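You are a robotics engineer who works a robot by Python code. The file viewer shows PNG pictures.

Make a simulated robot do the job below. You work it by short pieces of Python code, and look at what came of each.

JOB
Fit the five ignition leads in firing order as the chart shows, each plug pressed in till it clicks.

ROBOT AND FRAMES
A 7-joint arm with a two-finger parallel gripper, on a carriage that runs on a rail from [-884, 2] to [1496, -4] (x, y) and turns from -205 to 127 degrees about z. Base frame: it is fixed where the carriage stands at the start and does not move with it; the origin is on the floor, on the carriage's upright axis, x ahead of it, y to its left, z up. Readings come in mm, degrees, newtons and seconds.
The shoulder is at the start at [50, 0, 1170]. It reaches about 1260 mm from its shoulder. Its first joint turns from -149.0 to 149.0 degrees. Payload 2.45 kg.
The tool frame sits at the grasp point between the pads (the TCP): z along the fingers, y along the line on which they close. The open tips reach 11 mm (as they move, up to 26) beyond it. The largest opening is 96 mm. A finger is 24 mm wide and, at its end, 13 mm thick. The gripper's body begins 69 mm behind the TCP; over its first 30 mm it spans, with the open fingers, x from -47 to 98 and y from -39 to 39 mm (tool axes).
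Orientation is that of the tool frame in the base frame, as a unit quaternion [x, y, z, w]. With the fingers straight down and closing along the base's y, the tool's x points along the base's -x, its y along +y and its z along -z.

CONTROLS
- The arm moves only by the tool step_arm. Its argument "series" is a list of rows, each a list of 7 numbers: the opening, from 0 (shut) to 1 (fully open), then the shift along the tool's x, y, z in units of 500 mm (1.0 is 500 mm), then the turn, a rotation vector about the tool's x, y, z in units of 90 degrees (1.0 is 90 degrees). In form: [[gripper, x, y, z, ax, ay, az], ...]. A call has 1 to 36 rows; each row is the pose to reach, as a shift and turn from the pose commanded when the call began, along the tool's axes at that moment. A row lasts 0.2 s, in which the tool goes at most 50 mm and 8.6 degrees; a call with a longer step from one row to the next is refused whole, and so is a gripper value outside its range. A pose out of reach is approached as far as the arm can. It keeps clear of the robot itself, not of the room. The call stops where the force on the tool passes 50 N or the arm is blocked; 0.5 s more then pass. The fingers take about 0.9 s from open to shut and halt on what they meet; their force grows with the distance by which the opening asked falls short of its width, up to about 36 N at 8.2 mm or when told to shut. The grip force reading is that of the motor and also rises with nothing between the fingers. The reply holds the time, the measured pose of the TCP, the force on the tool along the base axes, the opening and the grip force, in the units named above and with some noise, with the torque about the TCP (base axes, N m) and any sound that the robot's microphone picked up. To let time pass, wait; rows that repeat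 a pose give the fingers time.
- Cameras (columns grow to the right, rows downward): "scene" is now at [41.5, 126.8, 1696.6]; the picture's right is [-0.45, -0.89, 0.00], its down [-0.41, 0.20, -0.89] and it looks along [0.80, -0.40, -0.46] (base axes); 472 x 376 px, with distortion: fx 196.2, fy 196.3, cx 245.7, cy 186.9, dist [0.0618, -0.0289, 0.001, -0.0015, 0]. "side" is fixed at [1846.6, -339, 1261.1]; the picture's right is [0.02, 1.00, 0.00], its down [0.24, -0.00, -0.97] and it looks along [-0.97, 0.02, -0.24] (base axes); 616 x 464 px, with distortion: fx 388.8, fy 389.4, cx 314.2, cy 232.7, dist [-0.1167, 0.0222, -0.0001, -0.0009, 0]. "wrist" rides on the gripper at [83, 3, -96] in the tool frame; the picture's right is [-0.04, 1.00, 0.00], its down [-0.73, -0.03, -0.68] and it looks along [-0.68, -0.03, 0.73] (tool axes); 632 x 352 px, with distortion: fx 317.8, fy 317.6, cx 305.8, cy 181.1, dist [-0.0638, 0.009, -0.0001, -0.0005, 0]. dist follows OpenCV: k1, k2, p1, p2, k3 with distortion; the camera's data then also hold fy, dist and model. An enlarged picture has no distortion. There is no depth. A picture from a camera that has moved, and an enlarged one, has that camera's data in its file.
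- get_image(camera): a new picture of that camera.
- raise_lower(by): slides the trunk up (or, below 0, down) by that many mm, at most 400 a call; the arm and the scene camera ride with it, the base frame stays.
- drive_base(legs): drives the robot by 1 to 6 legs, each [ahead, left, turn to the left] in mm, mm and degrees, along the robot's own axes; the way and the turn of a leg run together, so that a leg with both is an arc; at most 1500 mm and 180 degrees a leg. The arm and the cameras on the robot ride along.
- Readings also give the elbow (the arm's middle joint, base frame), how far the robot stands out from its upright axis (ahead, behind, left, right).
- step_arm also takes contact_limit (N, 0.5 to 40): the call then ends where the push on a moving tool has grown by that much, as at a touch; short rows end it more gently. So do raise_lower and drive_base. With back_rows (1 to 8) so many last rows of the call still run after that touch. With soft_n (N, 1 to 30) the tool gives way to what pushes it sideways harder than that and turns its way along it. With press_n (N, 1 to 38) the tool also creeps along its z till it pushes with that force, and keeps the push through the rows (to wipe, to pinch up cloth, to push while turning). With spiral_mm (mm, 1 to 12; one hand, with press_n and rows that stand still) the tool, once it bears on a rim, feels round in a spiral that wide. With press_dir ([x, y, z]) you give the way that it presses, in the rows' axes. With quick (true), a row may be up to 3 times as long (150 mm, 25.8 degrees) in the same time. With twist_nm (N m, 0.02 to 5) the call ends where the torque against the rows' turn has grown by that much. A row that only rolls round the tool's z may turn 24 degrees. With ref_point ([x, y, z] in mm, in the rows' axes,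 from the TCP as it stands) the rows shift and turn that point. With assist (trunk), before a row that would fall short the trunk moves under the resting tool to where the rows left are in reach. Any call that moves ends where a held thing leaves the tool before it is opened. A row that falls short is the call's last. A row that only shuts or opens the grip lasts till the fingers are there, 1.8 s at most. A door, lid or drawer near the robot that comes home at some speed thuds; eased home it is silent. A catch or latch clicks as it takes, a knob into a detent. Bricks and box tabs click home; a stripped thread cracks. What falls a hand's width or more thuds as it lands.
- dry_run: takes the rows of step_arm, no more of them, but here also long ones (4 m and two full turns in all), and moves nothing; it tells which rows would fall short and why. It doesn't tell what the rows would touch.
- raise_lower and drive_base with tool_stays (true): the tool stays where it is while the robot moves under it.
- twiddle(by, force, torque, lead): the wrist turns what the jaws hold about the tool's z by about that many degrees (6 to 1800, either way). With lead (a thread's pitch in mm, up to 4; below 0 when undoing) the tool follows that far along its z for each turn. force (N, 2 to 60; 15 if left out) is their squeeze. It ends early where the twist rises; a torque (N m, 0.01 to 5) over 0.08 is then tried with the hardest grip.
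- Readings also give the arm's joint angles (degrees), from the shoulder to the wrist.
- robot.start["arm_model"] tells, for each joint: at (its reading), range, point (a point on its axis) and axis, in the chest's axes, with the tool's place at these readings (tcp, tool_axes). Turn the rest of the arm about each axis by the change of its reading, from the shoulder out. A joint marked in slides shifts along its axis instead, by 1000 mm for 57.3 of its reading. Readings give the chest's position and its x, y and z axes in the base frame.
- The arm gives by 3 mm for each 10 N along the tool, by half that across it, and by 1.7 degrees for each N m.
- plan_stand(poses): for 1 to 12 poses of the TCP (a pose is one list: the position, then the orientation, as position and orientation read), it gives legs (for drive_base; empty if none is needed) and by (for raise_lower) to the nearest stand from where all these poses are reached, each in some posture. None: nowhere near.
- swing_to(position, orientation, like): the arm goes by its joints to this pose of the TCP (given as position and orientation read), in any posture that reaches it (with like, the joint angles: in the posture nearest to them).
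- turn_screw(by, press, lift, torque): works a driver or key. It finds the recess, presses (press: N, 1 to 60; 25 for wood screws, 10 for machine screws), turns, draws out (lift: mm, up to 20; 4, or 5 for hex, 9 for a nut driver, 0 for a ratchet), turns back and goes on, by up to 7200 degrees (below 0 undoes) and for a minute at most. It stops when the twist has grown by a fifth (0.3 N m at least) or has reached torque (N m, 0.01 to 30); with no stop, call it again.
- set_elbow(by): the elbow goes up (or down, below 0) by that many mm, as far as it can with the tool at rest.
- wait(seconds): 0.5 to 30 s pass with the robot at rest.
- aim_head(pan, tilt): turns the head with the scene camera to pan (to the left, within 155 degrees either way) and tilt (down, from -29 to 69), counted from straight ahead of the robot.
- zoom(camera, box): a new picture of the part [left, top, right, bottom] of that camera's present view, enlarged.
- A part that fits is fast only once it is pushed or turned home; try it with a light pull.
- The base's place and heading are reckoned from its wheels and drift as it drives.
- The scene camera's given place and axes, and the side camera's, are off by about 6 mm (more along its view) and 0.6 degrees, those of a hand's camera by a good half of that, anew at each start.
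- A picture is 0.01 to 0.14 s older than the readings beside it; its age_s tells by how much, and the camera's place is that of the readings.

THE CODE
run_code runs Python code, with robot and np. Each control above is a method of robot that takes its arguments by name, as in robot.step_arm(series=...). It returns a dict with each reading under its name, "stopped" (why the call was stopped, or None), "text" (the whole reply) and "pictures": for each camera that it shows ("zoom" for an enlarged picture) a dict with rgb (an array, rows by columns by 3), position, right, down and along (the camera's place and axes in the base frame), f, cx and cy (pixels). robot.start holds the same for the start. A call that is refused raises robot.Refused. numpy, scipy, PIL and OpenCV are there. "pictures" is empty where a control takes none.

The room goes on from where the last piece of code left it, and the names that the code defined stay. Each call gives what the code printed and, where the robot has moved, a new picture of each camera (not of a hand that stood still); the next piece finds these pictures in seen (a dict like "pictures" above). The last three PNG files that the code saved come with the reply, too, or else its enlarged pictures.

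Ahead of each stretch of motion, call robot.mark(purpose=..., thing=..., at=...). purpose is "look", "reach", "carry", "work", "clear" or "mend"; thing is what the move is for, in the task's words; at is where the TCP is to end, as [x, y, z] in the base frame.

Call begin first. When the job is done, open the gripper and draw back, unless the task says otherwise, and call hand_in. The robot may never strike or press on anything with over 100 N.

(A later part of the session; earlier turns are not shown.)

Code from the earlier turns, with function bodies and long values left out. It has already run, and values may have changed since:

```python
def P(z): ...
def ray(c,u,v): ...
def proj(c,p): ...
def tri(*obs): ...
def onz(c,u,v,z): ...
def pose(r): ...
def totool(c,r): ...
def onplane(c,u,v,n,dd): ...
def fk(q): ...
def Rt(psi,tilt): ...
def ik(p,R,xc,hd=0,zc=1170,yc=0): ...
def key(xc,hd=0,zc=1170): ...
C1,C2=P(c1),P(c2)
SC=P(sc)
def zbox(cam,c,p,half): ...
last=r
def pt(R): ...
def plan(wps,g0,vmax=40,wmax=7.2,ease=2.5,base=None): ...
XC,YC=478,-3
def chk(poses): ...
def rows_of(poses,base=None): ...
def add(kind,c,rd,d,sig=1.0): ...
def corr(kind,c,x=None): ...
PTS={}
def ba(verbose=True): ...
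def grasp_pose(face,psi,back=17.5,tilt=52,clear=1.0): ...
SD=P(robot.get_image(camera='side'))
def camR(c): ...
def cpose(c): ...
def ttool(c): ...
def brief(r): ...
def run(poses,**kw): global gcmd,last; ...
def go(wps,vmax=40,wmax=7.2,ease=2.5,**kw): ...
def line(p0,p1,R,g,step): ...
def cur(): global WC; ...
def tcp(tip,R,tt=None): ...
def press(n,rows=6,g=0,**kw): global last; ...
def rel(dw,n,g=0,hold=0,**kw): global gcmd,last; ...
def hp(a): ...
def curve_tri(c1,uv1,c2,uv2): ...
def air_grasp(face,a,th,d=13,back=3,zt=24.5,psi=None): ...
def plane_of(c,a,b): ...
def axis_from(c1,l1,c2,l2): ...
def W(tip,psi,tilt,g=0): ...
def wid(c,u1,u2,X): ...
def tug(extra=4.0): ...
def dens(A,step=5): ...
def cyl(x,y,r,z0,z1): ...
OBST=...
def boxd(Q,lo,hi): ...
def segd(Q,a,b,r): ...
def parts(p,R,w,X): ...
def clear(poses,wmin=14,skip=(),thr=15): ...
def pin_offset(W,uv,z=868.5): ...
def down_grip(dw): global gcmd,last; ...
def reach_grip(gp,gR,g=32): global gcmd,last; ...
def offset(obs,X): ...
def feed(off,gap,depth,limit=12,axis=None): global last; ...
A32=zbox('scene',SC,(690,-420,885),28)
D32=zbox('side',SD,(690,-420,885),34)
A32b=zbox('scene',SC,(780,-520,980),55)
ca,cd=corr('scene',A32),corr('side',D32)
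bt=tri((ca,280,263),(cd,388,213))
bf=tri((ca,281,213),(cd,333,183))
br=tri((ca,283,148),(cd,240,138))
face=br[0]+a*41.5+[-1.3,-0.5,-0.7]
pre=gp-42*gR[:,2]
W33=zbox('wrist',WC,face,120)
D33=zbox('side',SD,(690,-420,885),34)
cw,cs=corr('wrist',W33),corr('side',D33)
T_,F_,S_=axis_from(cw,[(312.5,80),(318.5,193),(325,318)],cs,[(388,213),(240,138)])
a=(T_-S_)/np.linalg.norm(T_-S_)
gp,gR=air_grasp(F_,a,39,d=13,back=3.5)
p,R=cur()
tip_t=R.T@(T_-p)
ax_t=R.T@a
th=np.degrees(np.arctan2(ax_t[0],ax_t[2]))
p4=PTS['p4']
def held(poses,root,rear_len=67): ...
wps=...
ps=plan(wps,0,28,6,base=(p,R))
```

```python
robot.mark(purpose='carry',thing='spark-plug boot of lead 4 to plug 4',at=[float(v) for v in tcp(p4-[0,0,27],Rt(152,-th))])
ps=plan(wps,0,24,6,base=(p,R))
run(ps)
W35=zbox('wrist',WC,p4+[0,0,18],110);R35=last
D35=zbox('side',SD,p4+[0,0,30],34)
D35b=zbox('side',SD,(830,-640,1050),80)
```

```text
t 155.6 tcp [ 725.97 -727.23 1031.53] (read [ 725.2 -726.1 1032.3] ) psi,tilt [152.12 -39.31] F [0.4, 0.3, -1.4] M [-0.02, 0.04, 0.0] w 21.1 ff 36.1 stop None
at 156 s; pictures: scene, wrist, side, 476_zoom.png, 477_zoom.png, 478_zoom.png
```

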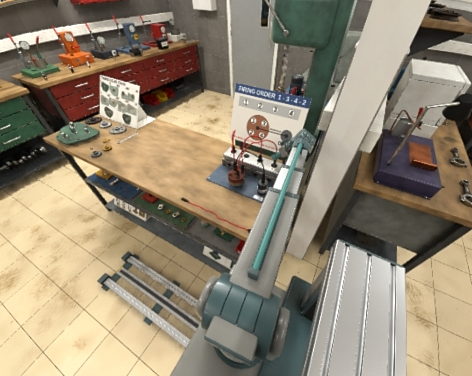

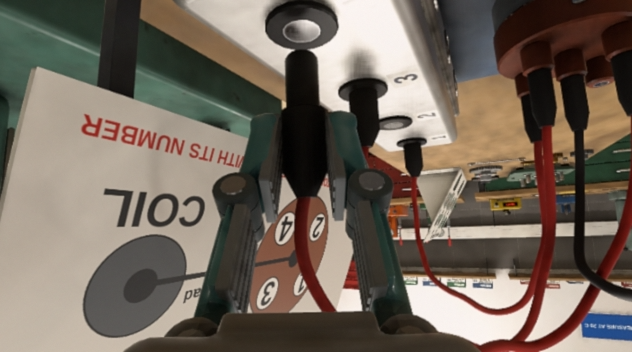

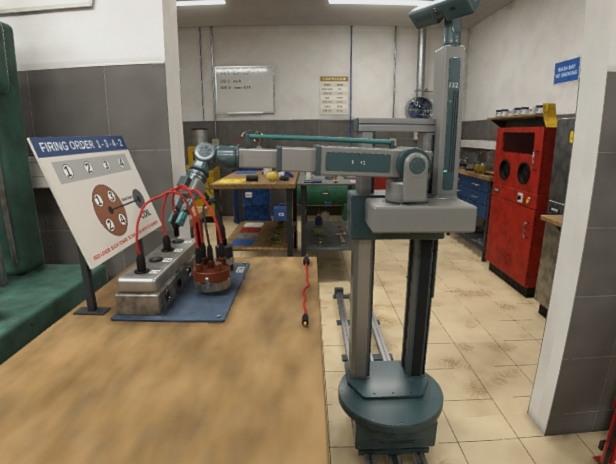

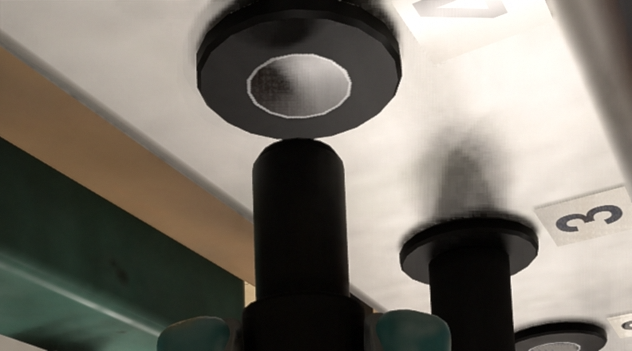

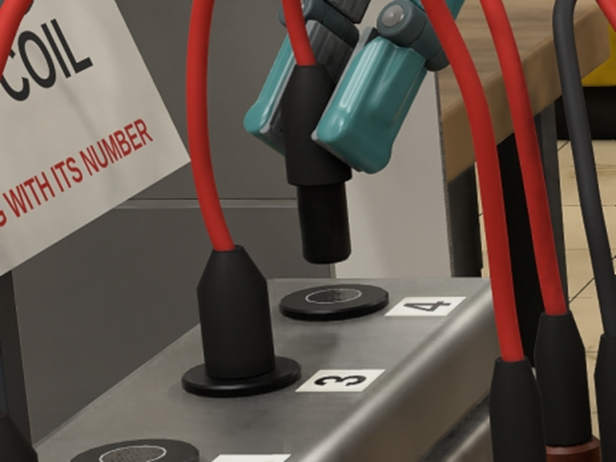

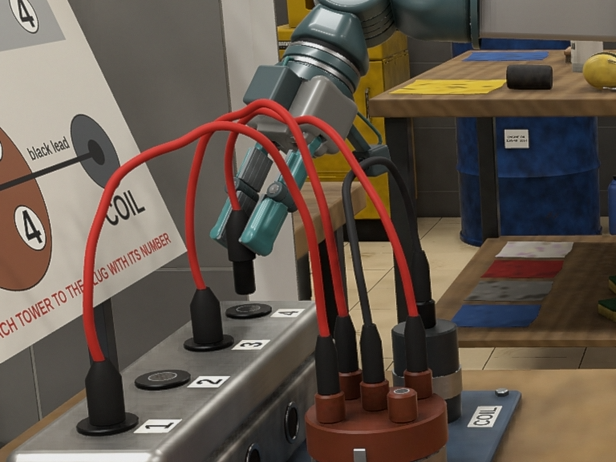

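```python
A35=zbox('scene',SC,p4+[0,0,20],20)
cw,cs=corr('wrist',W35),corr('side',D35)
off=offset([(cw,(299.5,86),(298,166),(1.5,5)),(cs,(333,295),(327,257),(1,2))],p4)
T_,F_,S_=axis_from(corr('wrist',WC),[(301,60),(303,112),(304.5,197)],cs,[(327,257),(307,66)])
a=(T_-S_)/np.linalg.norm(T_-S_);print(T_,S_,np.degrees(a[:2]))
p,R=cur();print(p+R@tip_t-p4)
```

```text
offset [ 0.18 -0.85 13.8 ] res [ 0.16 -0.71 -0.27 -0.47] sd [0.48 0.24 0.57]
[ 735.34 -732.92  976.95] [ 735.73 -733.54 1041.61] [-0.34  0.55]
[-0.62 -1.04 13.41]
at 156 s; pictures: 480_zoom.png
```

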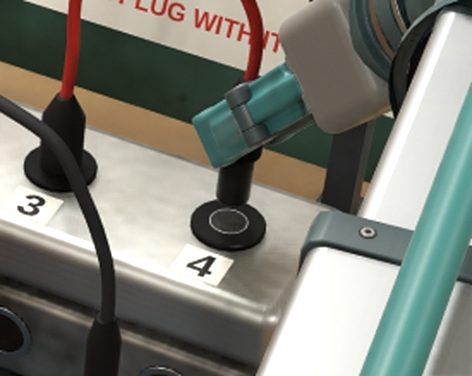

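```python
off=offset([(cw,(299.5,86),(298,166),(1.5,5)),(cs,(333,295),(327,257),(1,2)),(corr('scene',A35),(228.5,221),(232.5,195),(1,2))],p4)
p0=cur()[0]
robot.mark(purpose='work',thing='press spark-plug boot of lead 4 onto plug 4',at=[float(v) for v in p0+[0,1,-41]])
dep=feed(off[:2],off[2],17,limit=9)
if dep>8: press(24,rows=8)
print('total',cur()[0]-p0)
Dz=zbox('side',SD,p4+[0,0,30],34);Az=zbox('scene',SC,p4+[0,0,20],20)
```

```text
offset [ 0.16 -0.87 14.01] res [ 0.1  -0.48 -0.37 -0.77 -0.14  0.78] sd [0.36 0.24 0.51]
t 158.7 tcp [ 724.88 -725.1  1002.22] (read [ 724.5 -725.  1002.2] ) psi,tilt [152.14 -39.32] F [-2.3, -0.6, 3.1] M [-0.17, 0.06, -0.03] w 21.1 ff 36.4 stop None
moved [ -1.09   2.13 -29.31] depth 15.301111075033457
t 160.5 tcp [ 724.79 -725.    991.03] (read [ 724.3 -725.1  991. ] ) psi,tilt [152.01 -39.98] F [-0.7, -3.4, 20.7] M [-0.08, -0.08, -0.07] w 21.1 ff 36.3 stop None
    mean force: [-1.83, -2.28, 10.62]
    heard: snap
moved [ -0.09   0.1  -11.19]
total [ -1.18   2.23 -40.5 ]
at 161 s; pictures: scene, wrist, side, 492_zoom.png, 493_zoom.png
```

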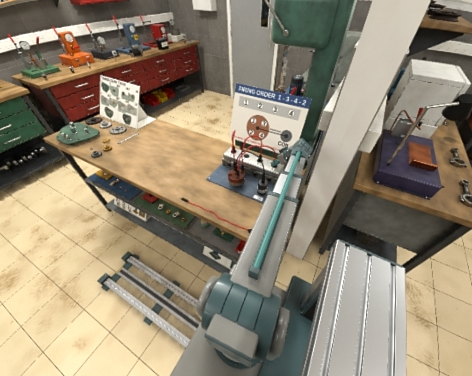

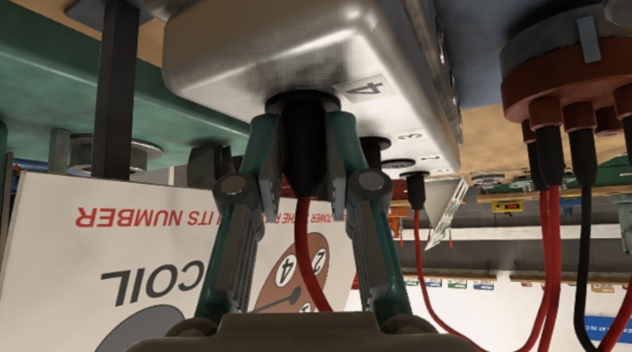

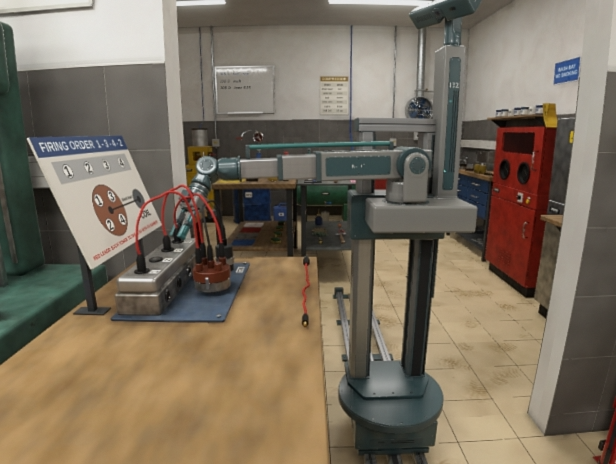

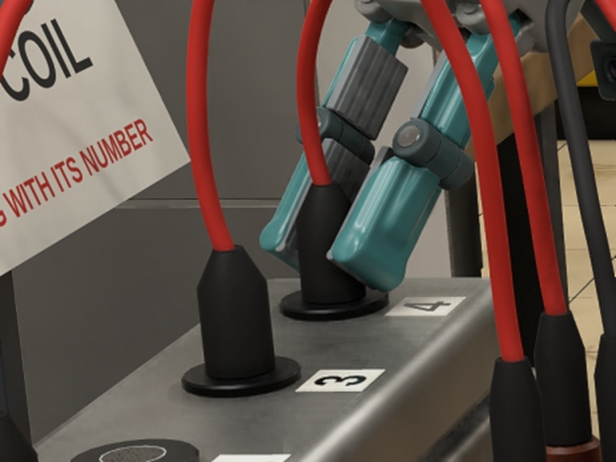

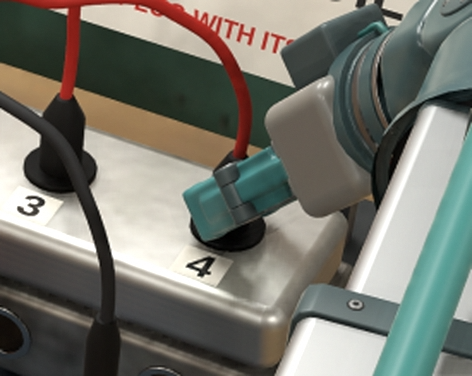

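```python
robot.mark(purpose='work',thing='light pull on the boot on plug 4',at=[725,-725,991])
rel([0,0,11.5],5)
A36=zbox('scene',SC,(850,-650,1050),40)
D36=zbox('side',SD,(860,-650,1050),62)
A36b=zbox('scene',SC,(880,-370,870),62)
```

```text
t 161.7 tcp [ 725.44 -724.84  991.13] (read [ 724.7 -725.5  991.2] ) psi,tilt [152.16 -39.26] F [-2.5, -2.2, -3.7] M [-0.13, 0.08, -0.01] w 21.1 ff 36.3 stop None
moved [0.65 0.17 0.1 ]
at 162 s; pictures: scene, wrist, side, 499_zoom.png, 500_zoom.png, 501_zoom.png
```

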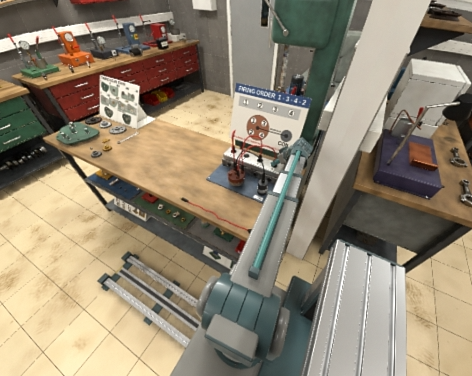

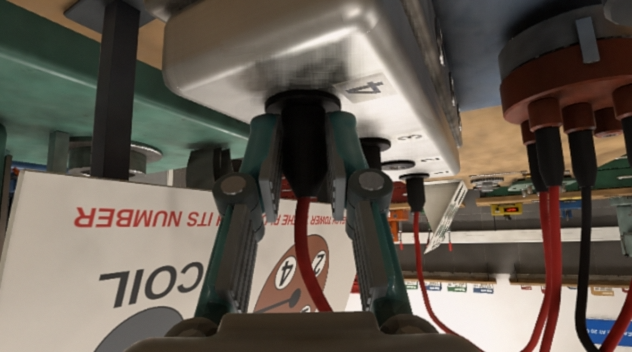

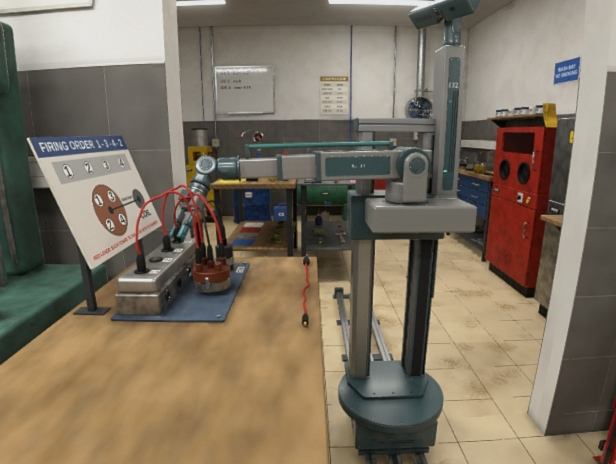

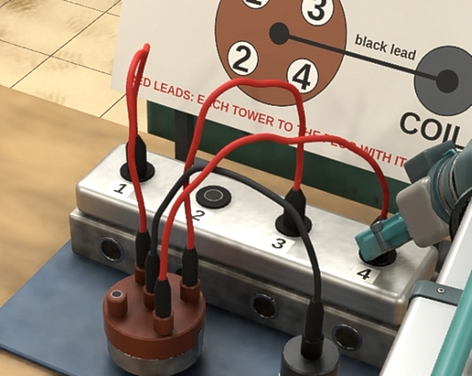

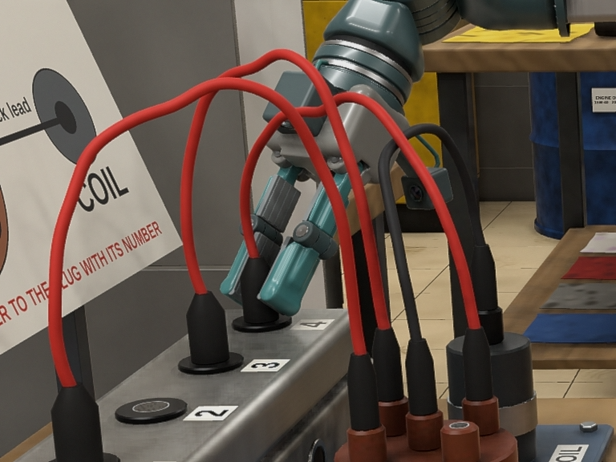

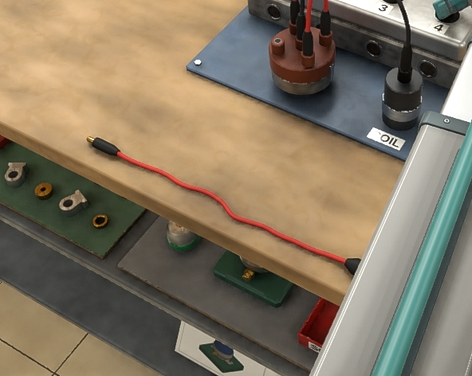

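```python
ca,cd=corr('scene',A36),corr('side',D36)
curve_tri(ca,[(162,280),(166,235),(180,195),(205,168),(240,148),(280,138),(320,141),(355,146),(378,165),(386,195)],cd,[(475,330),(463,270),(445,215),(420,165),(395,128),(370,104),(345,97),(318,110),(285,114),(262,140),(248,175),(246,215),(253,258)])
print()
curve_tri(ca,[(190,245),(188,200),(191,150),(199,112),(211,88),(240,82),(275,84),(295,92),(302,115),(300,160)],cd,[(384,328),(372,260),(358,200),(342,135),(325,88),(305,63),(280,53),(255,66),(225,76),(205,100),(192,150),(186,200),(189,250),(200,292)])
print()
curve_tri(ca,[(141,230),(139,200),(133,150),(133,95),(138,62),(147,46),(143,70),(136,115)],cd,[(360,352),(351,290),(343,225),(325,170),(300,122),(270,95),(235,83),(205,88),(170,108),(125,122),(92,150),(70,205),(57,270),(56,330),(68,385)])
```

```text
(162, 280) []
(166, 235) [array([ 874.25, -574.78, 1037.15])]
(180, 195) [array([ 868.29, -588.35, 1071.42])]
(205, 168) [array([ 853.78, -604.87, 1093.62])]
(240, 148) [array([ 832.55, -625.6 , 1108.33]), array([ 864.08, -689.1 , 1059.08])]
(280, 138) [array([ 811.77, -657.62, 1105.83]), array([ 828.55, -695.2 , 1077.95])]
(320, 141) [array([ 784.98, -679.98, 1098.49]), array([ 793.71, -701.94, 1082.64])]
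(355, 146) [array([ 758.78, -694.28, 1093.77]), array([ 762.24, -703.99, 1086.89])]
(378, 165) [array([ 729.33, -672.71, 1098.19]), array([ 746.72, -725.56, 1059.3 ])]
(386, 195) [array([ 713.19, -654.88, 1085.71]), array([ 738.28, -734.25, 1023.94])]

(190, 245) [array([ 874.72, -616.94,  995.76])]
(188, 200) [array([ 878.98, -620.76, 1040.84])]
(191, 150) [array([ 879.61, -627.78, 1089.18]), array([ 919.23, -698.47, 1032.75])]
(199, 112) [array([ 877.05, -636.6 , 1121.74]), array([ 913.  , -702.11, 1073.45])]
(211, 88) [array([ 872.99, -649.51, 1138.62]), array([ 899.62, -699.37, 1103.56])]
(240, 82) [array([ 854.85, -666.17, 1140.87]), array([ 873.59, -703.73, 1114.99])]
(275, 84) [array([ 836.14, -694.74, 1129.39]), array([ 842.08, -707.8 , 1120.68])]
(295, 92) [array([ 814.01, -687.05, 1132.75]), array([ 828.31, -720.03, 1110.04])]
(302, 115) [array([ 798.7 , -669.43, 1125.32]), array([ 824.66, -730.87, 1081.94])]
(300, 160) [array([ 792.1 , -657.32, 1091.26]), array([ 825.78, -737.19, 1029.73])]

(141, 230) []
(139, 200) [array([ 927.05, -617.3 , 1025.51])]
(133, 150) [array([ 932.77, -619.92, 1074.96])]
(133, 95) [array([ 939.52, -634.31, 1119.54]), array([1002.12, -732.67, 1046.63])]
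(138, 62) [array([ 947.44, -656.9 , 1137.02]), array([ 990.63, -725.6 , 1089.03])]
(147, 46) [array([ 966.9 , -703.81, 1123.04]), array([ 970.12, -709.09, 1119.64])]
(143, 70) [array([ 940.44, -653.35, 1133.67]), array([ 987.91, -729.66, 1079.8 ])]
(136, 115) [array([ 933.93, -628.98, 1104.82]), array([1001.  , -734.97, 1023.73])]
at 162 s; pictures: none, as the robot has not moved
```

```python
OBST['arch4']=(dens([[875,-567,953],[875,-568,995],[874,-575,1037],[868,-588,1071],[854,-605,1094],[833,-626,1108],[812,-658,1106],[788,-686,1095],[761,-700,1089],[747,-725,1059],[738,-734,1024],[737,-731,1004],[737,-731,961]]),3.5)
OBST['arch3']=(dens([[875,-616,953],[875,-617,996],[879,-621,1041],[880,-628,1089],[877,-637,1122],[873,-650,1139],[855,-666,1141],[837,-697,1128],[828,-720,1110],[825,-731,1082],[826,-737,1030],[825,-732,1004],[825,-732,961]]),3.5)
OBST['arch1']=(dens([[924,-616,953],[924,-617,994],[927,-617,1025],[933,-620,1075],[939,-634,1119],[947,-657,1137],[968,-706,1122],[990,-727,1085],[1002,-733,1046],[1001,-735,1024],[1001,-732,1004],[1001,-732,961]]),3.5)
OBST['boots']=(np.concatenate([cyl(*PTS[k][:2],10.5,961,992) for k in('p1','p3','p4')]+[cyl(*PTS[k][:2],7.5,953,982) for k in('t1','t3','t4','tc')]),0)
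OBST['chart']=(np.array([[x,-809-(z-990)*0.372,z] for x in np.arange(655,1080,6) for z in np.arange(990,1275,6)],float),0)
print(tri((corr('side',C1),104,31),(corr('scene0',C2),159,27)),tri((corr('side',C1),428,231),(corr('scene0',C2),274,290)),tri((corr('side',C1),331,33),(corr('scene0',C2),372,108)))
p2=PTS['p2']
def tipt(th,d=13,back=3.5):
    t=np.radians(th);a=np.array([np.sin(t),0,np.cos(t)]);n=np.array([np.cos(t),0,-np.sin(t)])
    return np.array([11.5,0,24.5])+(back+27)*a-(23*np.cos(t)-d)*n
def mind(p,R,w,keys):
    o={}
    for k in keys:
        X,r_=OBST[k];dd=parts(p,R,w,X);pn=min(dd,key=lambda q:dd[q].min());o[k]=(round(float(dd[pn].min()-r_),1),pn)
    return o
for th_ in(27,30,33,36):
    for psi in(195,200,205,210,215,-20,-25,-30,-35):
        R=Rt(psi,-th_);tt=tipt(th_);res={}
        for h in(-27,-10,14,50,90,130):
            o=mind(p2+[0,0,h]-R@tt,R,21,['arch1','arch3','arch4','chart','boots'])
            for k in o:
                if k not in res or o[k][0]<res[k][0]:res[k]=o[k]+(h,)
        print(th_,psi,{k:v for k,v in res.items() if v[0]<20},ik(p2+[0,0,-27]-R@tt,R,XC)[2:].round())
```

```text
(array([1076.2 , -910.81, 1271.7 ]), array([0.34, 0.34])) (array([ 657.1 , -806.6 ,  993.62]), array([0.48, 0.48])) (array([ 655.88, -911.64, 1272.51]), array([1.03, 1.03]))
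27 195 {'arch3': (-10.5, 'body', -10)} [810.  27. -89. -85.]
27 200 {'arch3': (-9.0, 'body', -27)} [819.  27. -91. -89.]
27 205 {'arch3': (-5.1, 'body', -27), 'chart': (14.8, 'cam', -27)} [829.  27. -93. -94.]
27 210 {'arch3': (0.4, 'body', -27), 'chart': (5.0, 'cam', -27)} [838.  27. -95. -98.]
27 215 {'arch3': (6.0, 'body', -27), 'chart': (-4.2, 'cam', -27)} [ 847.   26.  -97. -102.]
27 -20 {'arch1': (-11.9, 'body', -27)} [ 909.  -17. -112.  139.]
27 -25 {'arch1': (-5.8, 'body', -27), 'chart': (13.0, 'cam', -27)} [ 914.  -16. -113.  143.]
27 -30 {'arch1': (0.1, 'body', -27), 'arch3': (15.9, 'arm', -27), 'chart': (3.3, 'cam', -27)} [ 919.  -14. -114.  148.]
27 -35 {'arch1': (5.6, 'body', -27), 'arch3': (11.6, 'arm', -27), 'chart': (-5.9, 'cam', -27)} [ 923.  -12. -115.  153.]
30 195 {'arch3': (-12.2, 'body', -10)} [809.  30. -88. -86.]
30 200 {'arch3': (-11.4, 'body', -27)} [819.  30. -91. -90.]
30 205 {'arch3': (-6.2, 'body', -27), 'chart': (10.9, 'cam', -27)} [830.  30. -93. -94.]
30 210 {'arch3': (-0.8, 'body', -27), 'chart': (0.8, 'cam', -27)} [840.  30. -96. -99.]
30 215 {'arch3': (5.0, 'body', -27), 'chart': (-8.8, 'cam', -27)} [ 850.   29.  -98. -103.]
30 -20 {'arch1': (-12.2, 'body', -27), 'chart': (19.6, 'cam', -27)} [ 917.  -19. -114.  138.]
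30 -25 {'arch1': (-5.9, 'body', -27), 'chart': (9.1, 'cam', -27)} [ 923.  -17. -115.  143.]
30 -30 {'arch1': (-2.4, 'arm', -27), 'arch3': (15.6, 'arm', -27), 'chart': (-0.8, 'cam', -27)} [ 928.  -15. -117.  148.]
30 -35 {'arch1': (0.4, 'arm', -27), 'arch3': (10.4, 'arm', -27), 'chart': (-10.2, 'cam', -27)} [ 933.  -13. -118.  153.]
33 195 {'arch3': (-14.9, 'body', -10)} [808.  33. -88. -87.]
33 200 {'arch3': (-12.7, 'body', -27), 'chart': (17.9, 'cam', -27)} [819.  33. -91. -91.]
33 205 {'arch3': (-7.3, 'body', -27), 'chart': (7.3, 'cam', -27)} [831.  33. -94. -95.]
33 210 {'arch3': (-1.6, 'body', -27), 'chart': (-2.9, 'cam', -27)} [842.  33. -96. -99.]
33 215 {'arch3': (4.1, 'body', -27), 'chart': (-12.7, 'cam', -27)} [ 852.   32.  -99. -103.]
33 -20 {'arch1': (-12.6, 'body', -27), 'chart': (16.1, 'cam', -27)} [ 926.  -21. -116.  138.]
33 -25 {'arch1': (-9.3, 'arm', -27), 'chart': (5.5, 'cam', -27)} [ 932.  -19. -118.  143.]
33 -30 {'arch1': (-8.4, 'arm', -27), 'arch3': (15.6, 'arm', -27), 'chart': (-4.6, 'cam', -27)} [ 938.  -17. -119.  147.]
33 -35 {'arch1': (-5.7, 'arm', -27), 'arch3': (9.4, 'arm', -27), 'chart': (-14.5, 'cam', -27)} [ 942.  -15. -120.  152.]
36 195 {'arch3': (-18.3, 'body', -27), 'arch4': (19.9, 'cam', -27)} [808.  36. -88. -88.]
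36 200 {'arch3': (-13.9, 'body', -27), 'chart': (14.4, 'cam', -27)} [820.  36. -91. -92.]
36 205 {'arch3': (-7.9, 'body', -27), 'chart': (3.5, 'cam', -27)} [832.  36. -94. -96.]
36 210 {'arch3': (-2.7, 'body', -27), 'chart': (-6.9, 'cam', -27)} [ 844.   35.  -97. -100.]
36 215 {'arch3': (3.4, 'body', -27), 'chart': (-16.4, 'cam', -27)} [ 855.   35.  -99. -104.]
36 -20 {'arch1': (-12.8, 'body', -27), 'chart': (12.7, 'cam', -27)} [ 934.  -23. -118.  138.]
36 -25 {'arch1': (-14.6, 'arm', -27), 'chart': (1.8, 'cam', -27)} [ 940.  -21. -120.  142.]
36 -30 {'arch1': (-14.5, 'arm', -27), 'arch3': (15.8, 'arm', -27), 'chart': (-8.3, 'cam', -27)} [ 946.  -19. -121.  147.]
36 -35 {'arch1': (-12.1, 'arm', -27), 'arch3': (8.7, 'arm', -27), 'chart': (-16.7, 'cam', -27)} [ 952.  -16. -122.  152.]
at 162 s; pictures: none, as the robot has not moved
```

```python
p,R=cur()
gp=np.array([PTS['r4t'][0]-42.3,PTS['r4t'][1],885.9]);gR=Rt(0.5,52)
wps=[(p-48*R[:,2],R,32),((672,-610,1045),Rt(138,-20),30),((740,-490,1025),Rt(100,0),28),((900,-400,990),Rt(45,28),26),(gp+[-25,-6,48],Rt(6,48),26),(gp+[0,0,12],gR,26)]
ps=plan(wps,32,36,7,base=(p,R));chk(ps);clear(ps)
dr=robot.dry_run(series=rows_of(ps,(p,R)))['text'];print(dr)
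```

```text
n 30 min [  44.51   74.42  511.51   -0.23 -104.67  -62.54] max [ 86.24  98.76 661.48  51.36 -45.11 108.7 ]
close: {('head', 'pad'): (12.4, 0), ('arch4', 'pad'): (11.2, 1), ('boots', 'pad'): (4.7, 0), ('table', 'pad'): (13.5, 29)}
every row is in reach
at 162 s; pictures: scene, wrist, side
```

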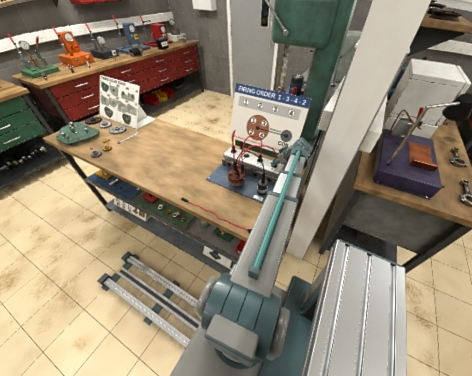

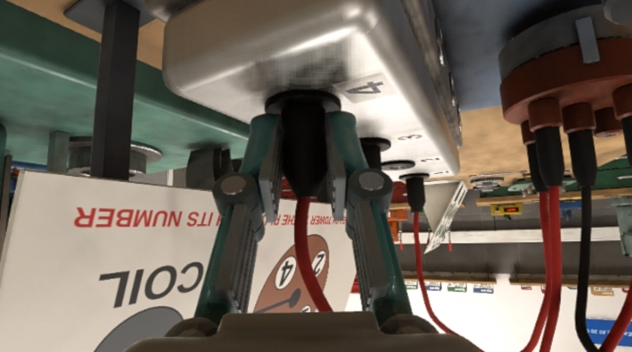

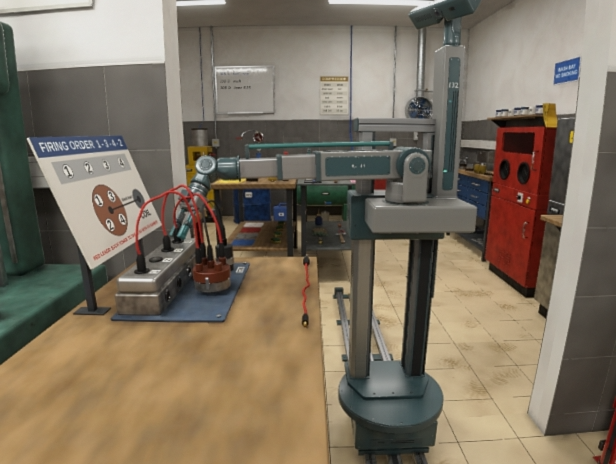

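```python
robot.mark(purpose='clear',thing='spark-plug boot of lead 4',at=[698,-711,1028])
rel([-0.4,-0.3,-1.3],1,g=32)
p,R=cur();wps[0]=(p-48*R[:,2],R,32)
robot.mark(purpose='reach',thing='distributor plug of red lead 2',at=[float(v) for v in gp])
go(wps,vmax=36,wmax=7)
W37=zbox('wrist',WC,(1075,-347.5,868),110)
print(proj(corr('wrist',W37),PTS['r4t']))
```

```text
t 162.5 tcp [ 725.06 -726.11  992.17] (read [ 724.9 -726.1  991.5] ) psi,tilt [152.18 -39.09] F [0.0, -0.2, 1.2] M [0.02, 0.0, -0.02] w 31.7 ff 0.0 stop None
moved [-0.38 -1.28  1.04]
n 30 min [  44.51   74.42  511.51   -0.23 -104.67  -62.4 ] max [ 86.25  98.76 663.28  51.36 -45.11 108.7 ]
t 169.1 tcp [1057.5  -345.95  897.12] (read [1057.4 -346.3  898. ] ) psi,tilt [ 0.57 52.19] F [0.1, -0.6, -0.2] M [0.01, 0.01, 0.01] w 27.1 ff 0.1 stop None
[309.88  53.99]
at 169 s; pictures: scene, wrist, side, 515_zoom.png
```

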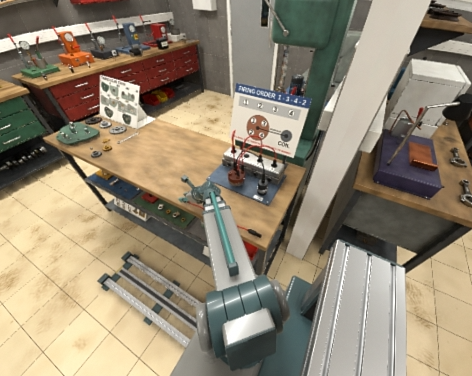

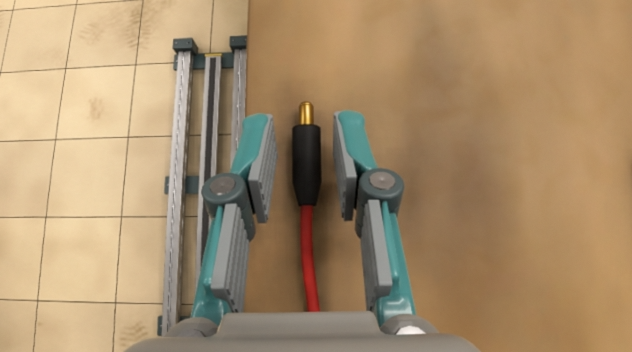

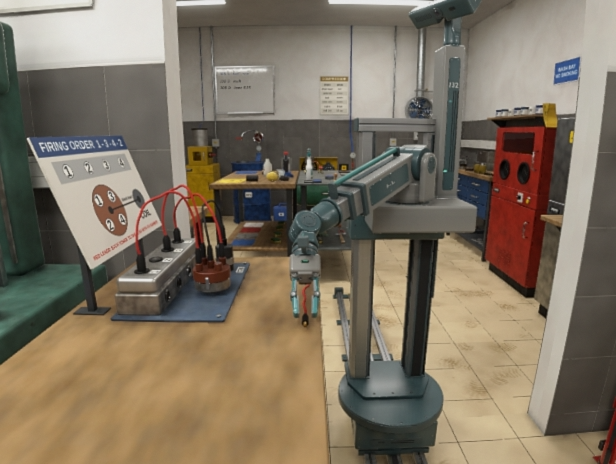

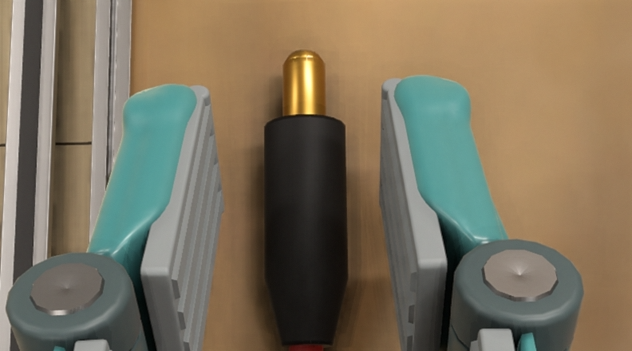

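```python
d,p,R=pin_offset(W37,(304,51));print(d)
down_grip(np.array([d[0]-42.8,d[1],-11.0]))
W38=zbox('wrist',WC,(1075,-347.5,868),110)
```

```text
[ 41.88  -0.76 -28.62]
t 170.8 tcp [1055.66 -347.38  885.43] (read [1055.5 -348.3  886.4] ) psi,tilt [ 0.65 52.2 ] F [-0.1, 0.6, 1.0] M [-0.01, -0.03, 0.02] w 14.1 ff 35.9 stop None
    mean force: [0.09, -0.16, -0.02]
at 171 s; pictures: scene, wrist, side, 521_zoom.png
```

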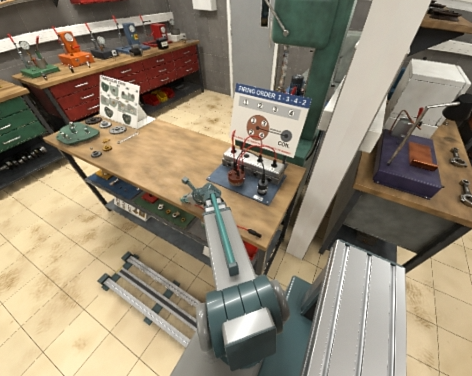

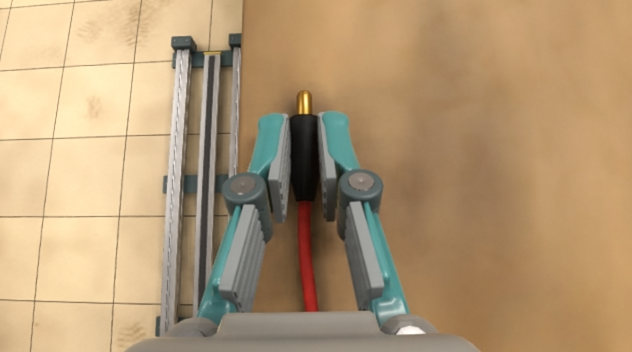

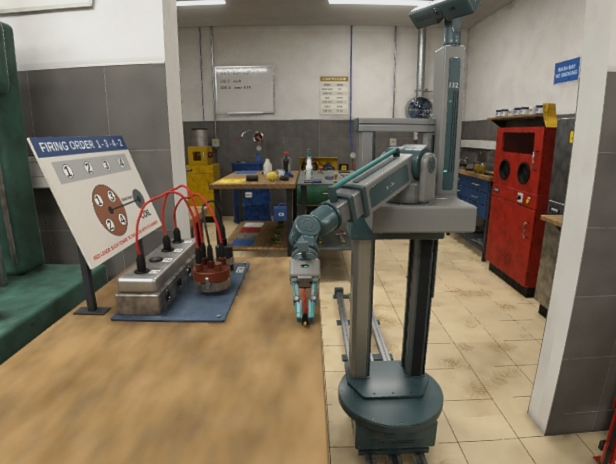

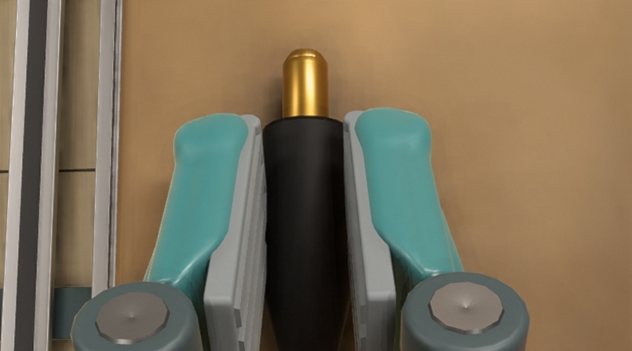

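```python
d,p,R=pin_offset(W38,(305,49));tip_t=R.T@d;print(tip_t);tip_t[1]=0.4
t2=PTS['t2'];tip0=p+R@tip_t
wps=[W(tip0+[-8,-6,38],3,46),W((1015,-430,962),30,8),W((950,-520,988),60,-29),W(t2+[4,11,26],67,-38.5),W(t2+[0,0,15],68,-39)]
robot.mark(purpose='carry',thing='distributor plug of red lead 2 to tower 2',at=[float(v) for v in tcp(t2-[0,0,14],Rt(68,-39))])
ps=plan(wps,0,30,6.5,base=(p,R));chk(ps);clear(ps+[W(t2-[0,0,14],68,-39)],thr=12)
dr=robot.dry_run(series=rows_of(ps,(p,R)))['text'];print(dr)
if 'every row' in dr:
    run(ps)
    W39=zbox('wrist',WC,t2+[0,0,25],130);R39=last
    D39=zbox('side',SD,t2+[0,0,22],28)
    D39b=zbox('side',SD,(850,-500,980),110)
```

```text
[12.78  0.6  44.1 ]
n 21 min [ 41.46  73.92 518.66 -36.98 -96.25  72.9 ] max [ 46.59  95.85 654.79  51.18 -45.28 117.96]
close: {('table', 'pad'): (7.3, 0), ('towers', 'pad'): (5.0, 21)}
every row is in reach
t 175.4 tcp [ 929.29 -549.97 1012.18] (read [ 929.2 -549.3 1011.5] ) psi,tilt [ 67.8  -38.86] F [-0.6, 0.9, -0.4] M [-0.03, -0.04, -0.01] w 14.1 ff 36.3 stop None
at 176 s; pictures: scene, wrist, side, 528_zoom.png, 529_zoom.png, 530_zoom.png
```

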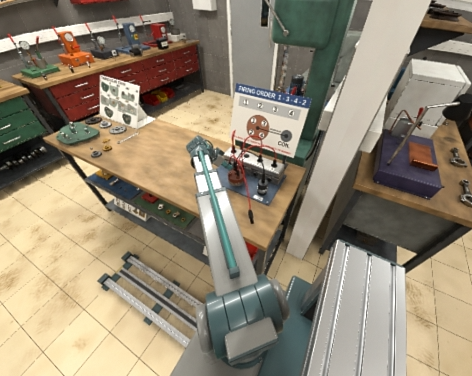

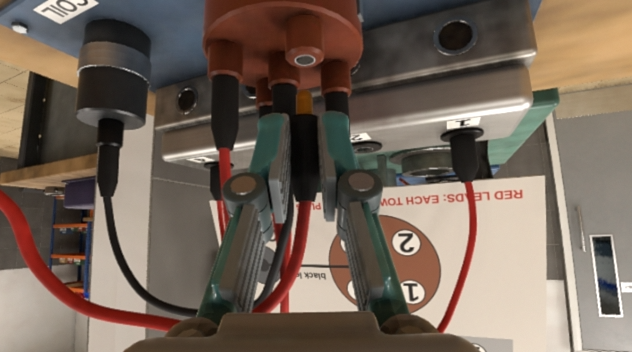

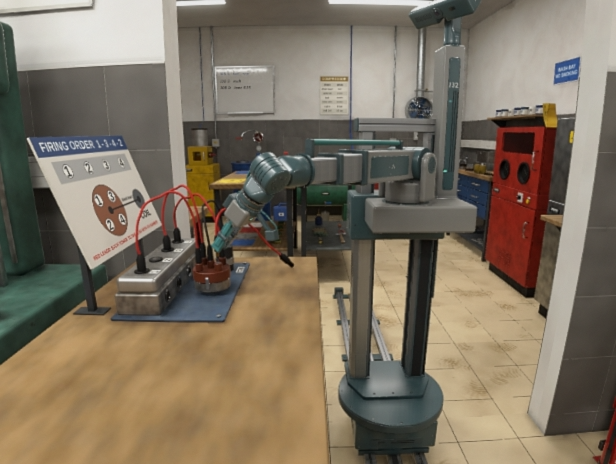

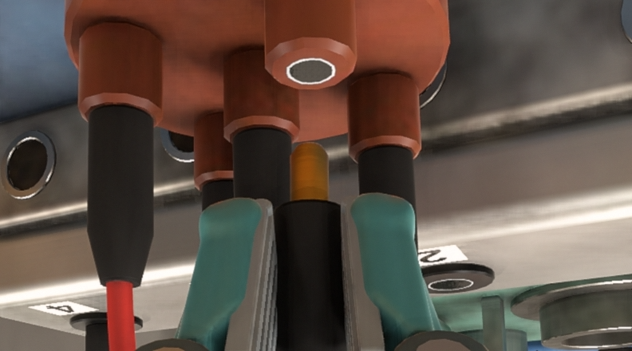

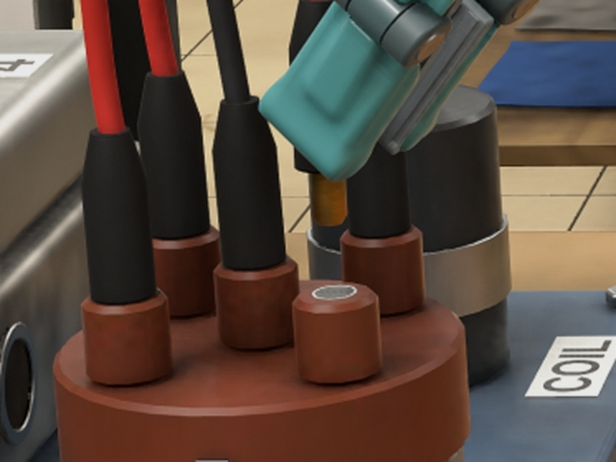

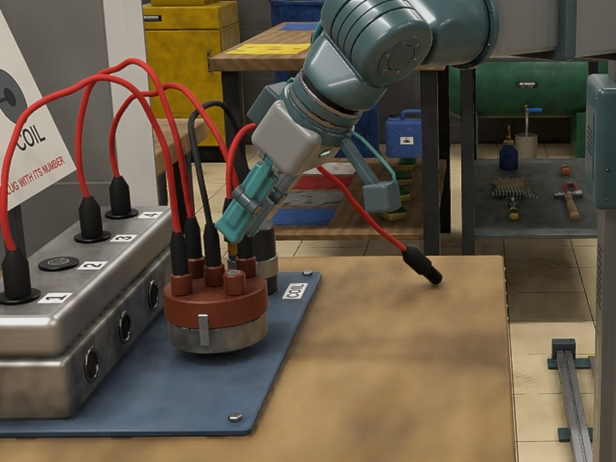

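```python
cw,cs=corr('wrist',W39),corr('side',D39)
off=offset([(cw,(311,71),(309,144),(1,3)),(cs,(334,292),(330,223),(1,2))],t2)
add('wrist',W39,R39,dict(t2=(311,71),p2=(451,284)),1.5)
p0=cur()[0]
robot.mark(purpose='work',thing='press distributor plug of lead 2 into tower 2',at=[float(v) for v in p0+[1,0,-31]])
if np.abs(off[:2]).max()<3.5:
    dep=feed(off[:2],off[2],9,limit=8)
    if dep>3.5: press(23,rows=7)
print('total',cur()[0]-p0)
Dz=zbox('side',SD,t2+[0,0,22],28);Wz=zbox('wrist',WC,t2+[0,0,12],90)
```

```text
offset [-0.96 -0.09 16.35] res [0.01 0.57 0.1  0.41] sd [0.28 0.27 0.41]
t 178.0 tcp [ 930.25 -548.97  987.9 ] (read [ 930.5 -549.4  986.7] ) psi,tilt [ 67.8  -39.01] F [-0.8, 2.0, 4.5] M [0.01, 0.01, -0.04] w 14.1 ff 35.8 stop None
moved [  0.97   0.99 -24.27] depth 7.880277974292724
t 179.6 tcp [ 930.51 -549.88  981.16] (read [ 930.9 -550.1  980.8] ) psi,tilt [ 68.01 -39.59] F [2.7, 1.1, 20.6] M [-0.2, 0.07, 0.03] w 14.1 ff 35.8 stop None
    mean force: [1.09, 2.31, 11.98]
    heard: snap
moved [ 0.26 -0.9  -6.74]
total [  1.23   0.09 -31.01]
at 180 s; pictures: scene, wrist, side, 542_zoom.png, 543_zoom.png
```

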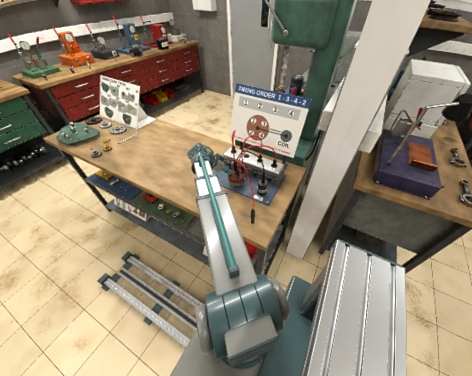

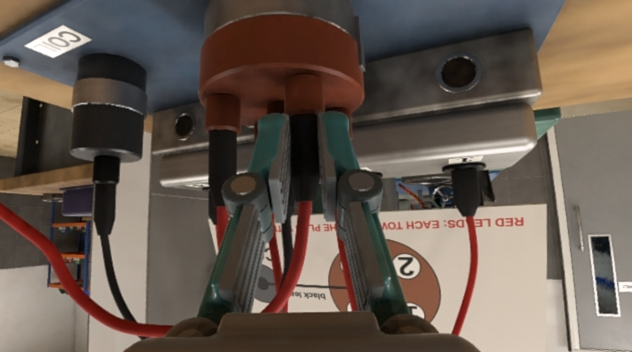

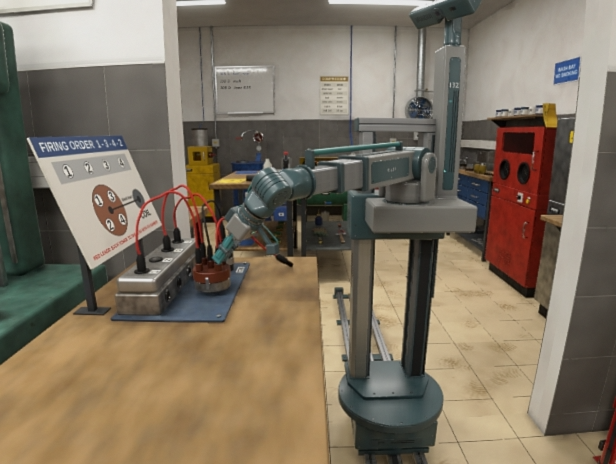

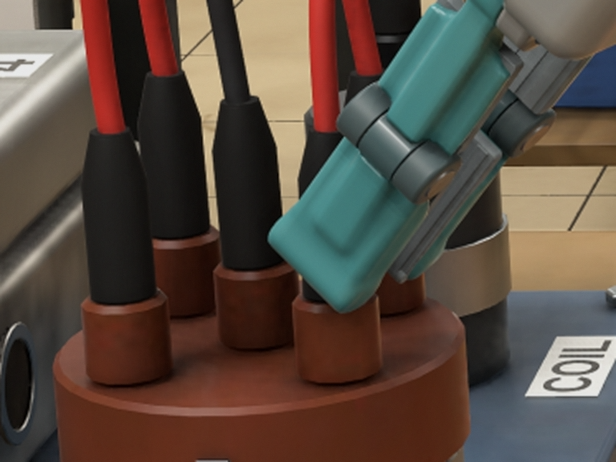

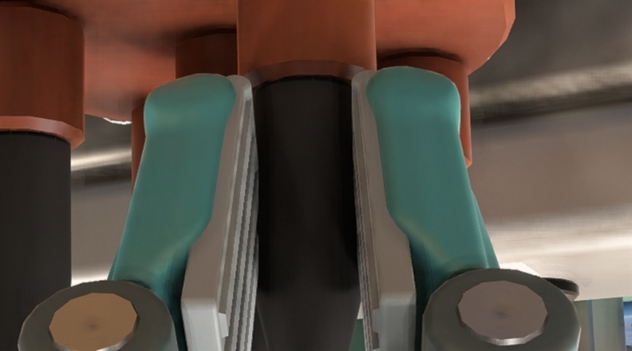

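```python
robot.mark(purpose='work',thing='light pull on the plug in tower 2',at=[930,-550,981])
rel([0,0,10.6],5)
A40=zbox('scene',SC,(730,-410,885),28)
D40=zbox('side',SD,(730,-410,885),34)
A40b=zbox('scene',SC,(810,-510,980),55)
```

```text
t 180.8 tcp [ 930.52 -550.03  981.27] (read [ 930.5 -549.5  981. ] ) psi,tilt [ 67.71 -38.64] F [-1.4, 2.7, -2.6] M [0.1, 0.0, 0.0] w 14.1 ff 35.4 stop None
moved [ 0.01 -0.15  0.11]
at 181 s; pictures: scene, wrist, side, 549_zoom.png, 550_zoom.png, 551_zoom.png
```

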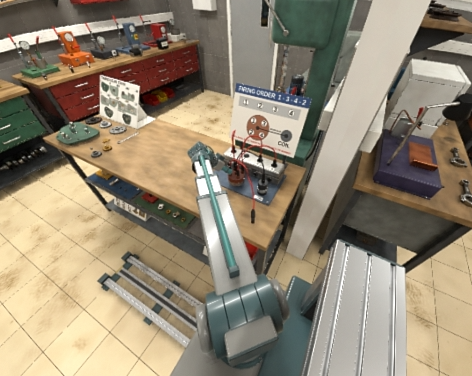

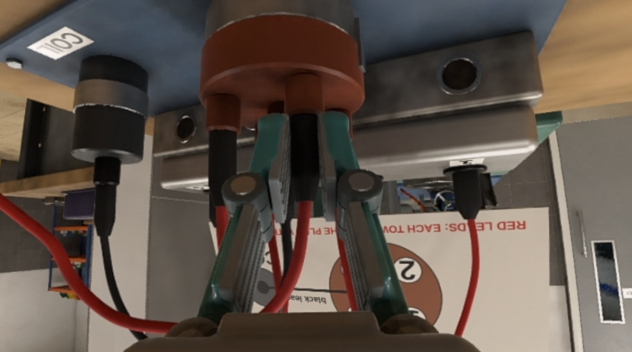

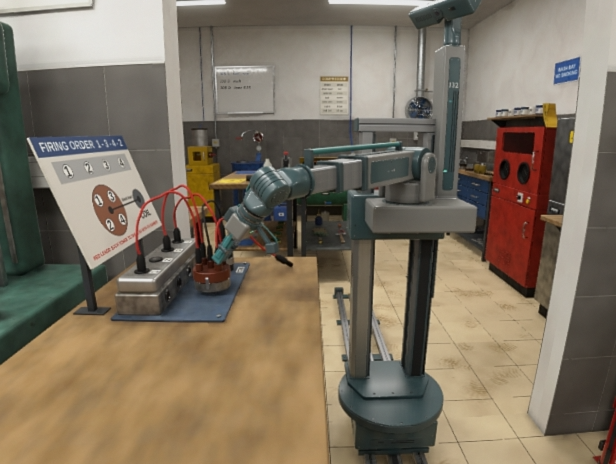

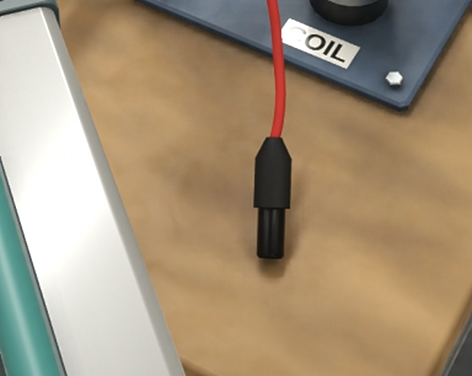

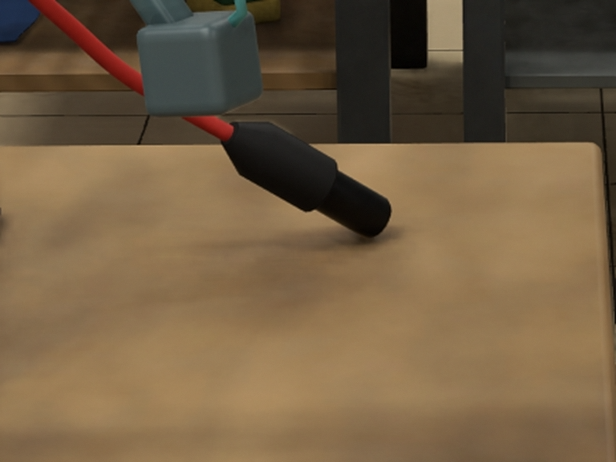

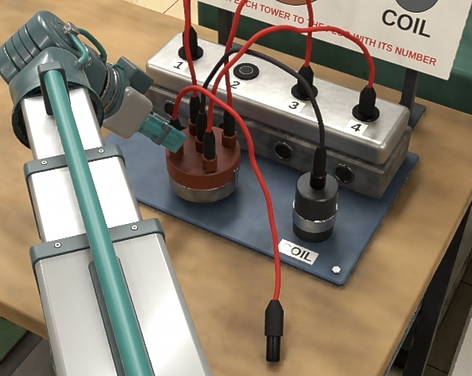

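```python
ca,cd=corr('scene',A40),corr('side',D40)
bt=tri((ca,270,252),(cd,380,218));bf=tri((ca,272,203),(cd,321,186));br=tri((ca,275,139),(cd,226,133))
print(bt,bf,br,hp(bt[0]-br[0]),np.linalg.norm(bt[0]-br[0]))
a=bt[0]-br[0];a/=np.linalg.norm(a);face=br[0]+a*41.5+[-1.0,0,-0.7]
curve_tri(corr('scene',A40b),[(176,105),(183,92),(205,91),(225,105),(243,130),(252,160),(267,195),(276,245),(277,285)],corr('wrist',WC),[(304,200),(301,250),(288,285),(268,308),(230,325),(170,328),(130,322),(90,302),(65,265),(35,228),(0,202)])
curve_tri(ca,[(278,110),(280,75),(277,35),(272,2)],cd,[(226,133),(185,113),(140,86),(100,58),(70,28),(40,0)])
```

```text
(array([ 694.89, -392.21,  869.14]), array([1.52, 1.52])) (array([ 704.67, -412.18,  884.47]), array([1.87, 1.87])) (array([ 717.07, -441.15,  906.32]), array([0.65, 0.65])) (np.float64(114.38142902750103), np.float64(34.68223045624776)) 65.34019936449535
(176, 105) [array([ 920.24, -568.69, 1013.55]), array([ 899.77, -538.27, 1043.3 ])]
(183, 92) [array([ 905.85, -563.77, 1041.62])]
(205, 91) [array([ 902.43, -606.83, 1015.35]), array([ 877.57, -566.1 , 1052.89])]
(225, 105) [array([ 844.8 , -554.47, 1053.82])]
(243, 130) [array([ 813.27, -539.05, 1041.87])]
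(252, 160) [array([ 795.26, -527.59, 1014.12])]
(267, 195) []
(276, 245) []
(277, 285) []
(278, 110) [array([ 722.27, -453.6 ,  914.85])]
(280, 75) [array([ 728.98, -468.33,  926.74])]
(277, 35) [array([ 738.82, -482.53,  941.83])]
(272, 2) [array([ 747.59, -492.27,  955.98])]
at 181 s; pictures: none, as the robot has not moved
```

```python
FREE=np.array([[924,-567,953],[924,-567,995],[920,-568,1014],[906,-564,1042],[878,-562,1054],[845,-554,1054],[813,-539,1041],[793,-526,1014],[768,-509,982],[748,-492,956],[739,-482,942],[729,-468,927],[722,-454,915],br[0]])
OBST['free']=(dens(FREE),3.5)
for th_ in(30,32,34,36):
    for d_ in(10,12):
        gp,gR=air_grasp(face,a,th_,d=d_,back=3.5);print(th_,d_,mind(gp,gR,30,['free','table']),ik(gp,gR,XC).round(),ik(gp-42*gR[:,2],gR,XC).round())
print(((FREE-gp)@gR).round())
```

```text
30 10 {'free': (0.4, 'box'), 'table': (22.1, 'pad')} [  67.   83.  560.   -1. -109.   -1.] [  67.   87.  575.   -0. -113.   -1.]
30 12 {'free': (-1.6, 'box'), 'table': (20.5, 'pad')} [  67.   83.  561.   -1. -109.   -1.] [  67.   87.  576.   -0. -112.   -1.]
32 10 {'free': (4.3, 'box'), 'table': (22.5, 'pad')} [  67.   84.  552.   -0. -107.   -1.] [  67.   88.  566.   -0. -111.   -1.]
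32 12 {'free': (2.3, 'box'), 'table': (20.9, 'pad')} [  67.   83.  554.   -0. -107.   -1.] [  67.   88.  567.   -0. -111.   -1.]
34 10 {'free': (8.1, 'box'), 'table': (22.9, 'pad')} [  67.   84.  545.   -0. -105.   -1.] [  67.   88.  557.   -0. -109.   -1.]
34 12 {'free': (6.1, 'box'), 'table': (21.3, 'pad')} [  67.   84.  546.   -0. -105.   -1.] [  67.   88.  558.   -0. -109.   -1.]
36 10 {'free': (11.8, 'box'), 'table': (23.3, 'pad')} [  67.   84.  537.   -0. -103.   -1.] [  67.   88.  548.   -0. -108.   -1.]
36 12 {'free': (9.9, 'box'), 'table': (21.7, 'pad')} [  67.   84.  538.   -0. -103.   -1.] [  67.   88.  549.   -0. -108.   -1.]
[[-190.  137. -113.]
 [-176.  137. -153.]
 [-169.  133. -171.]
 [-151.  122. -194.]
 [-134.   98. -201.]
 [-114.   71. -194.]
 [ -93.   48. -173.]
 [ -83.   35. -141.]
 [ -69.   19. -102.]
 [ -56.    8.  -70.]
 [ -48.    4.  -52.]
 [ -37.    1.  -32.]
 [ -26.    0.  -16.]
 [ -16.    1.   -3.]]
at 181 s; pictures: none, as the robot has not moved
```

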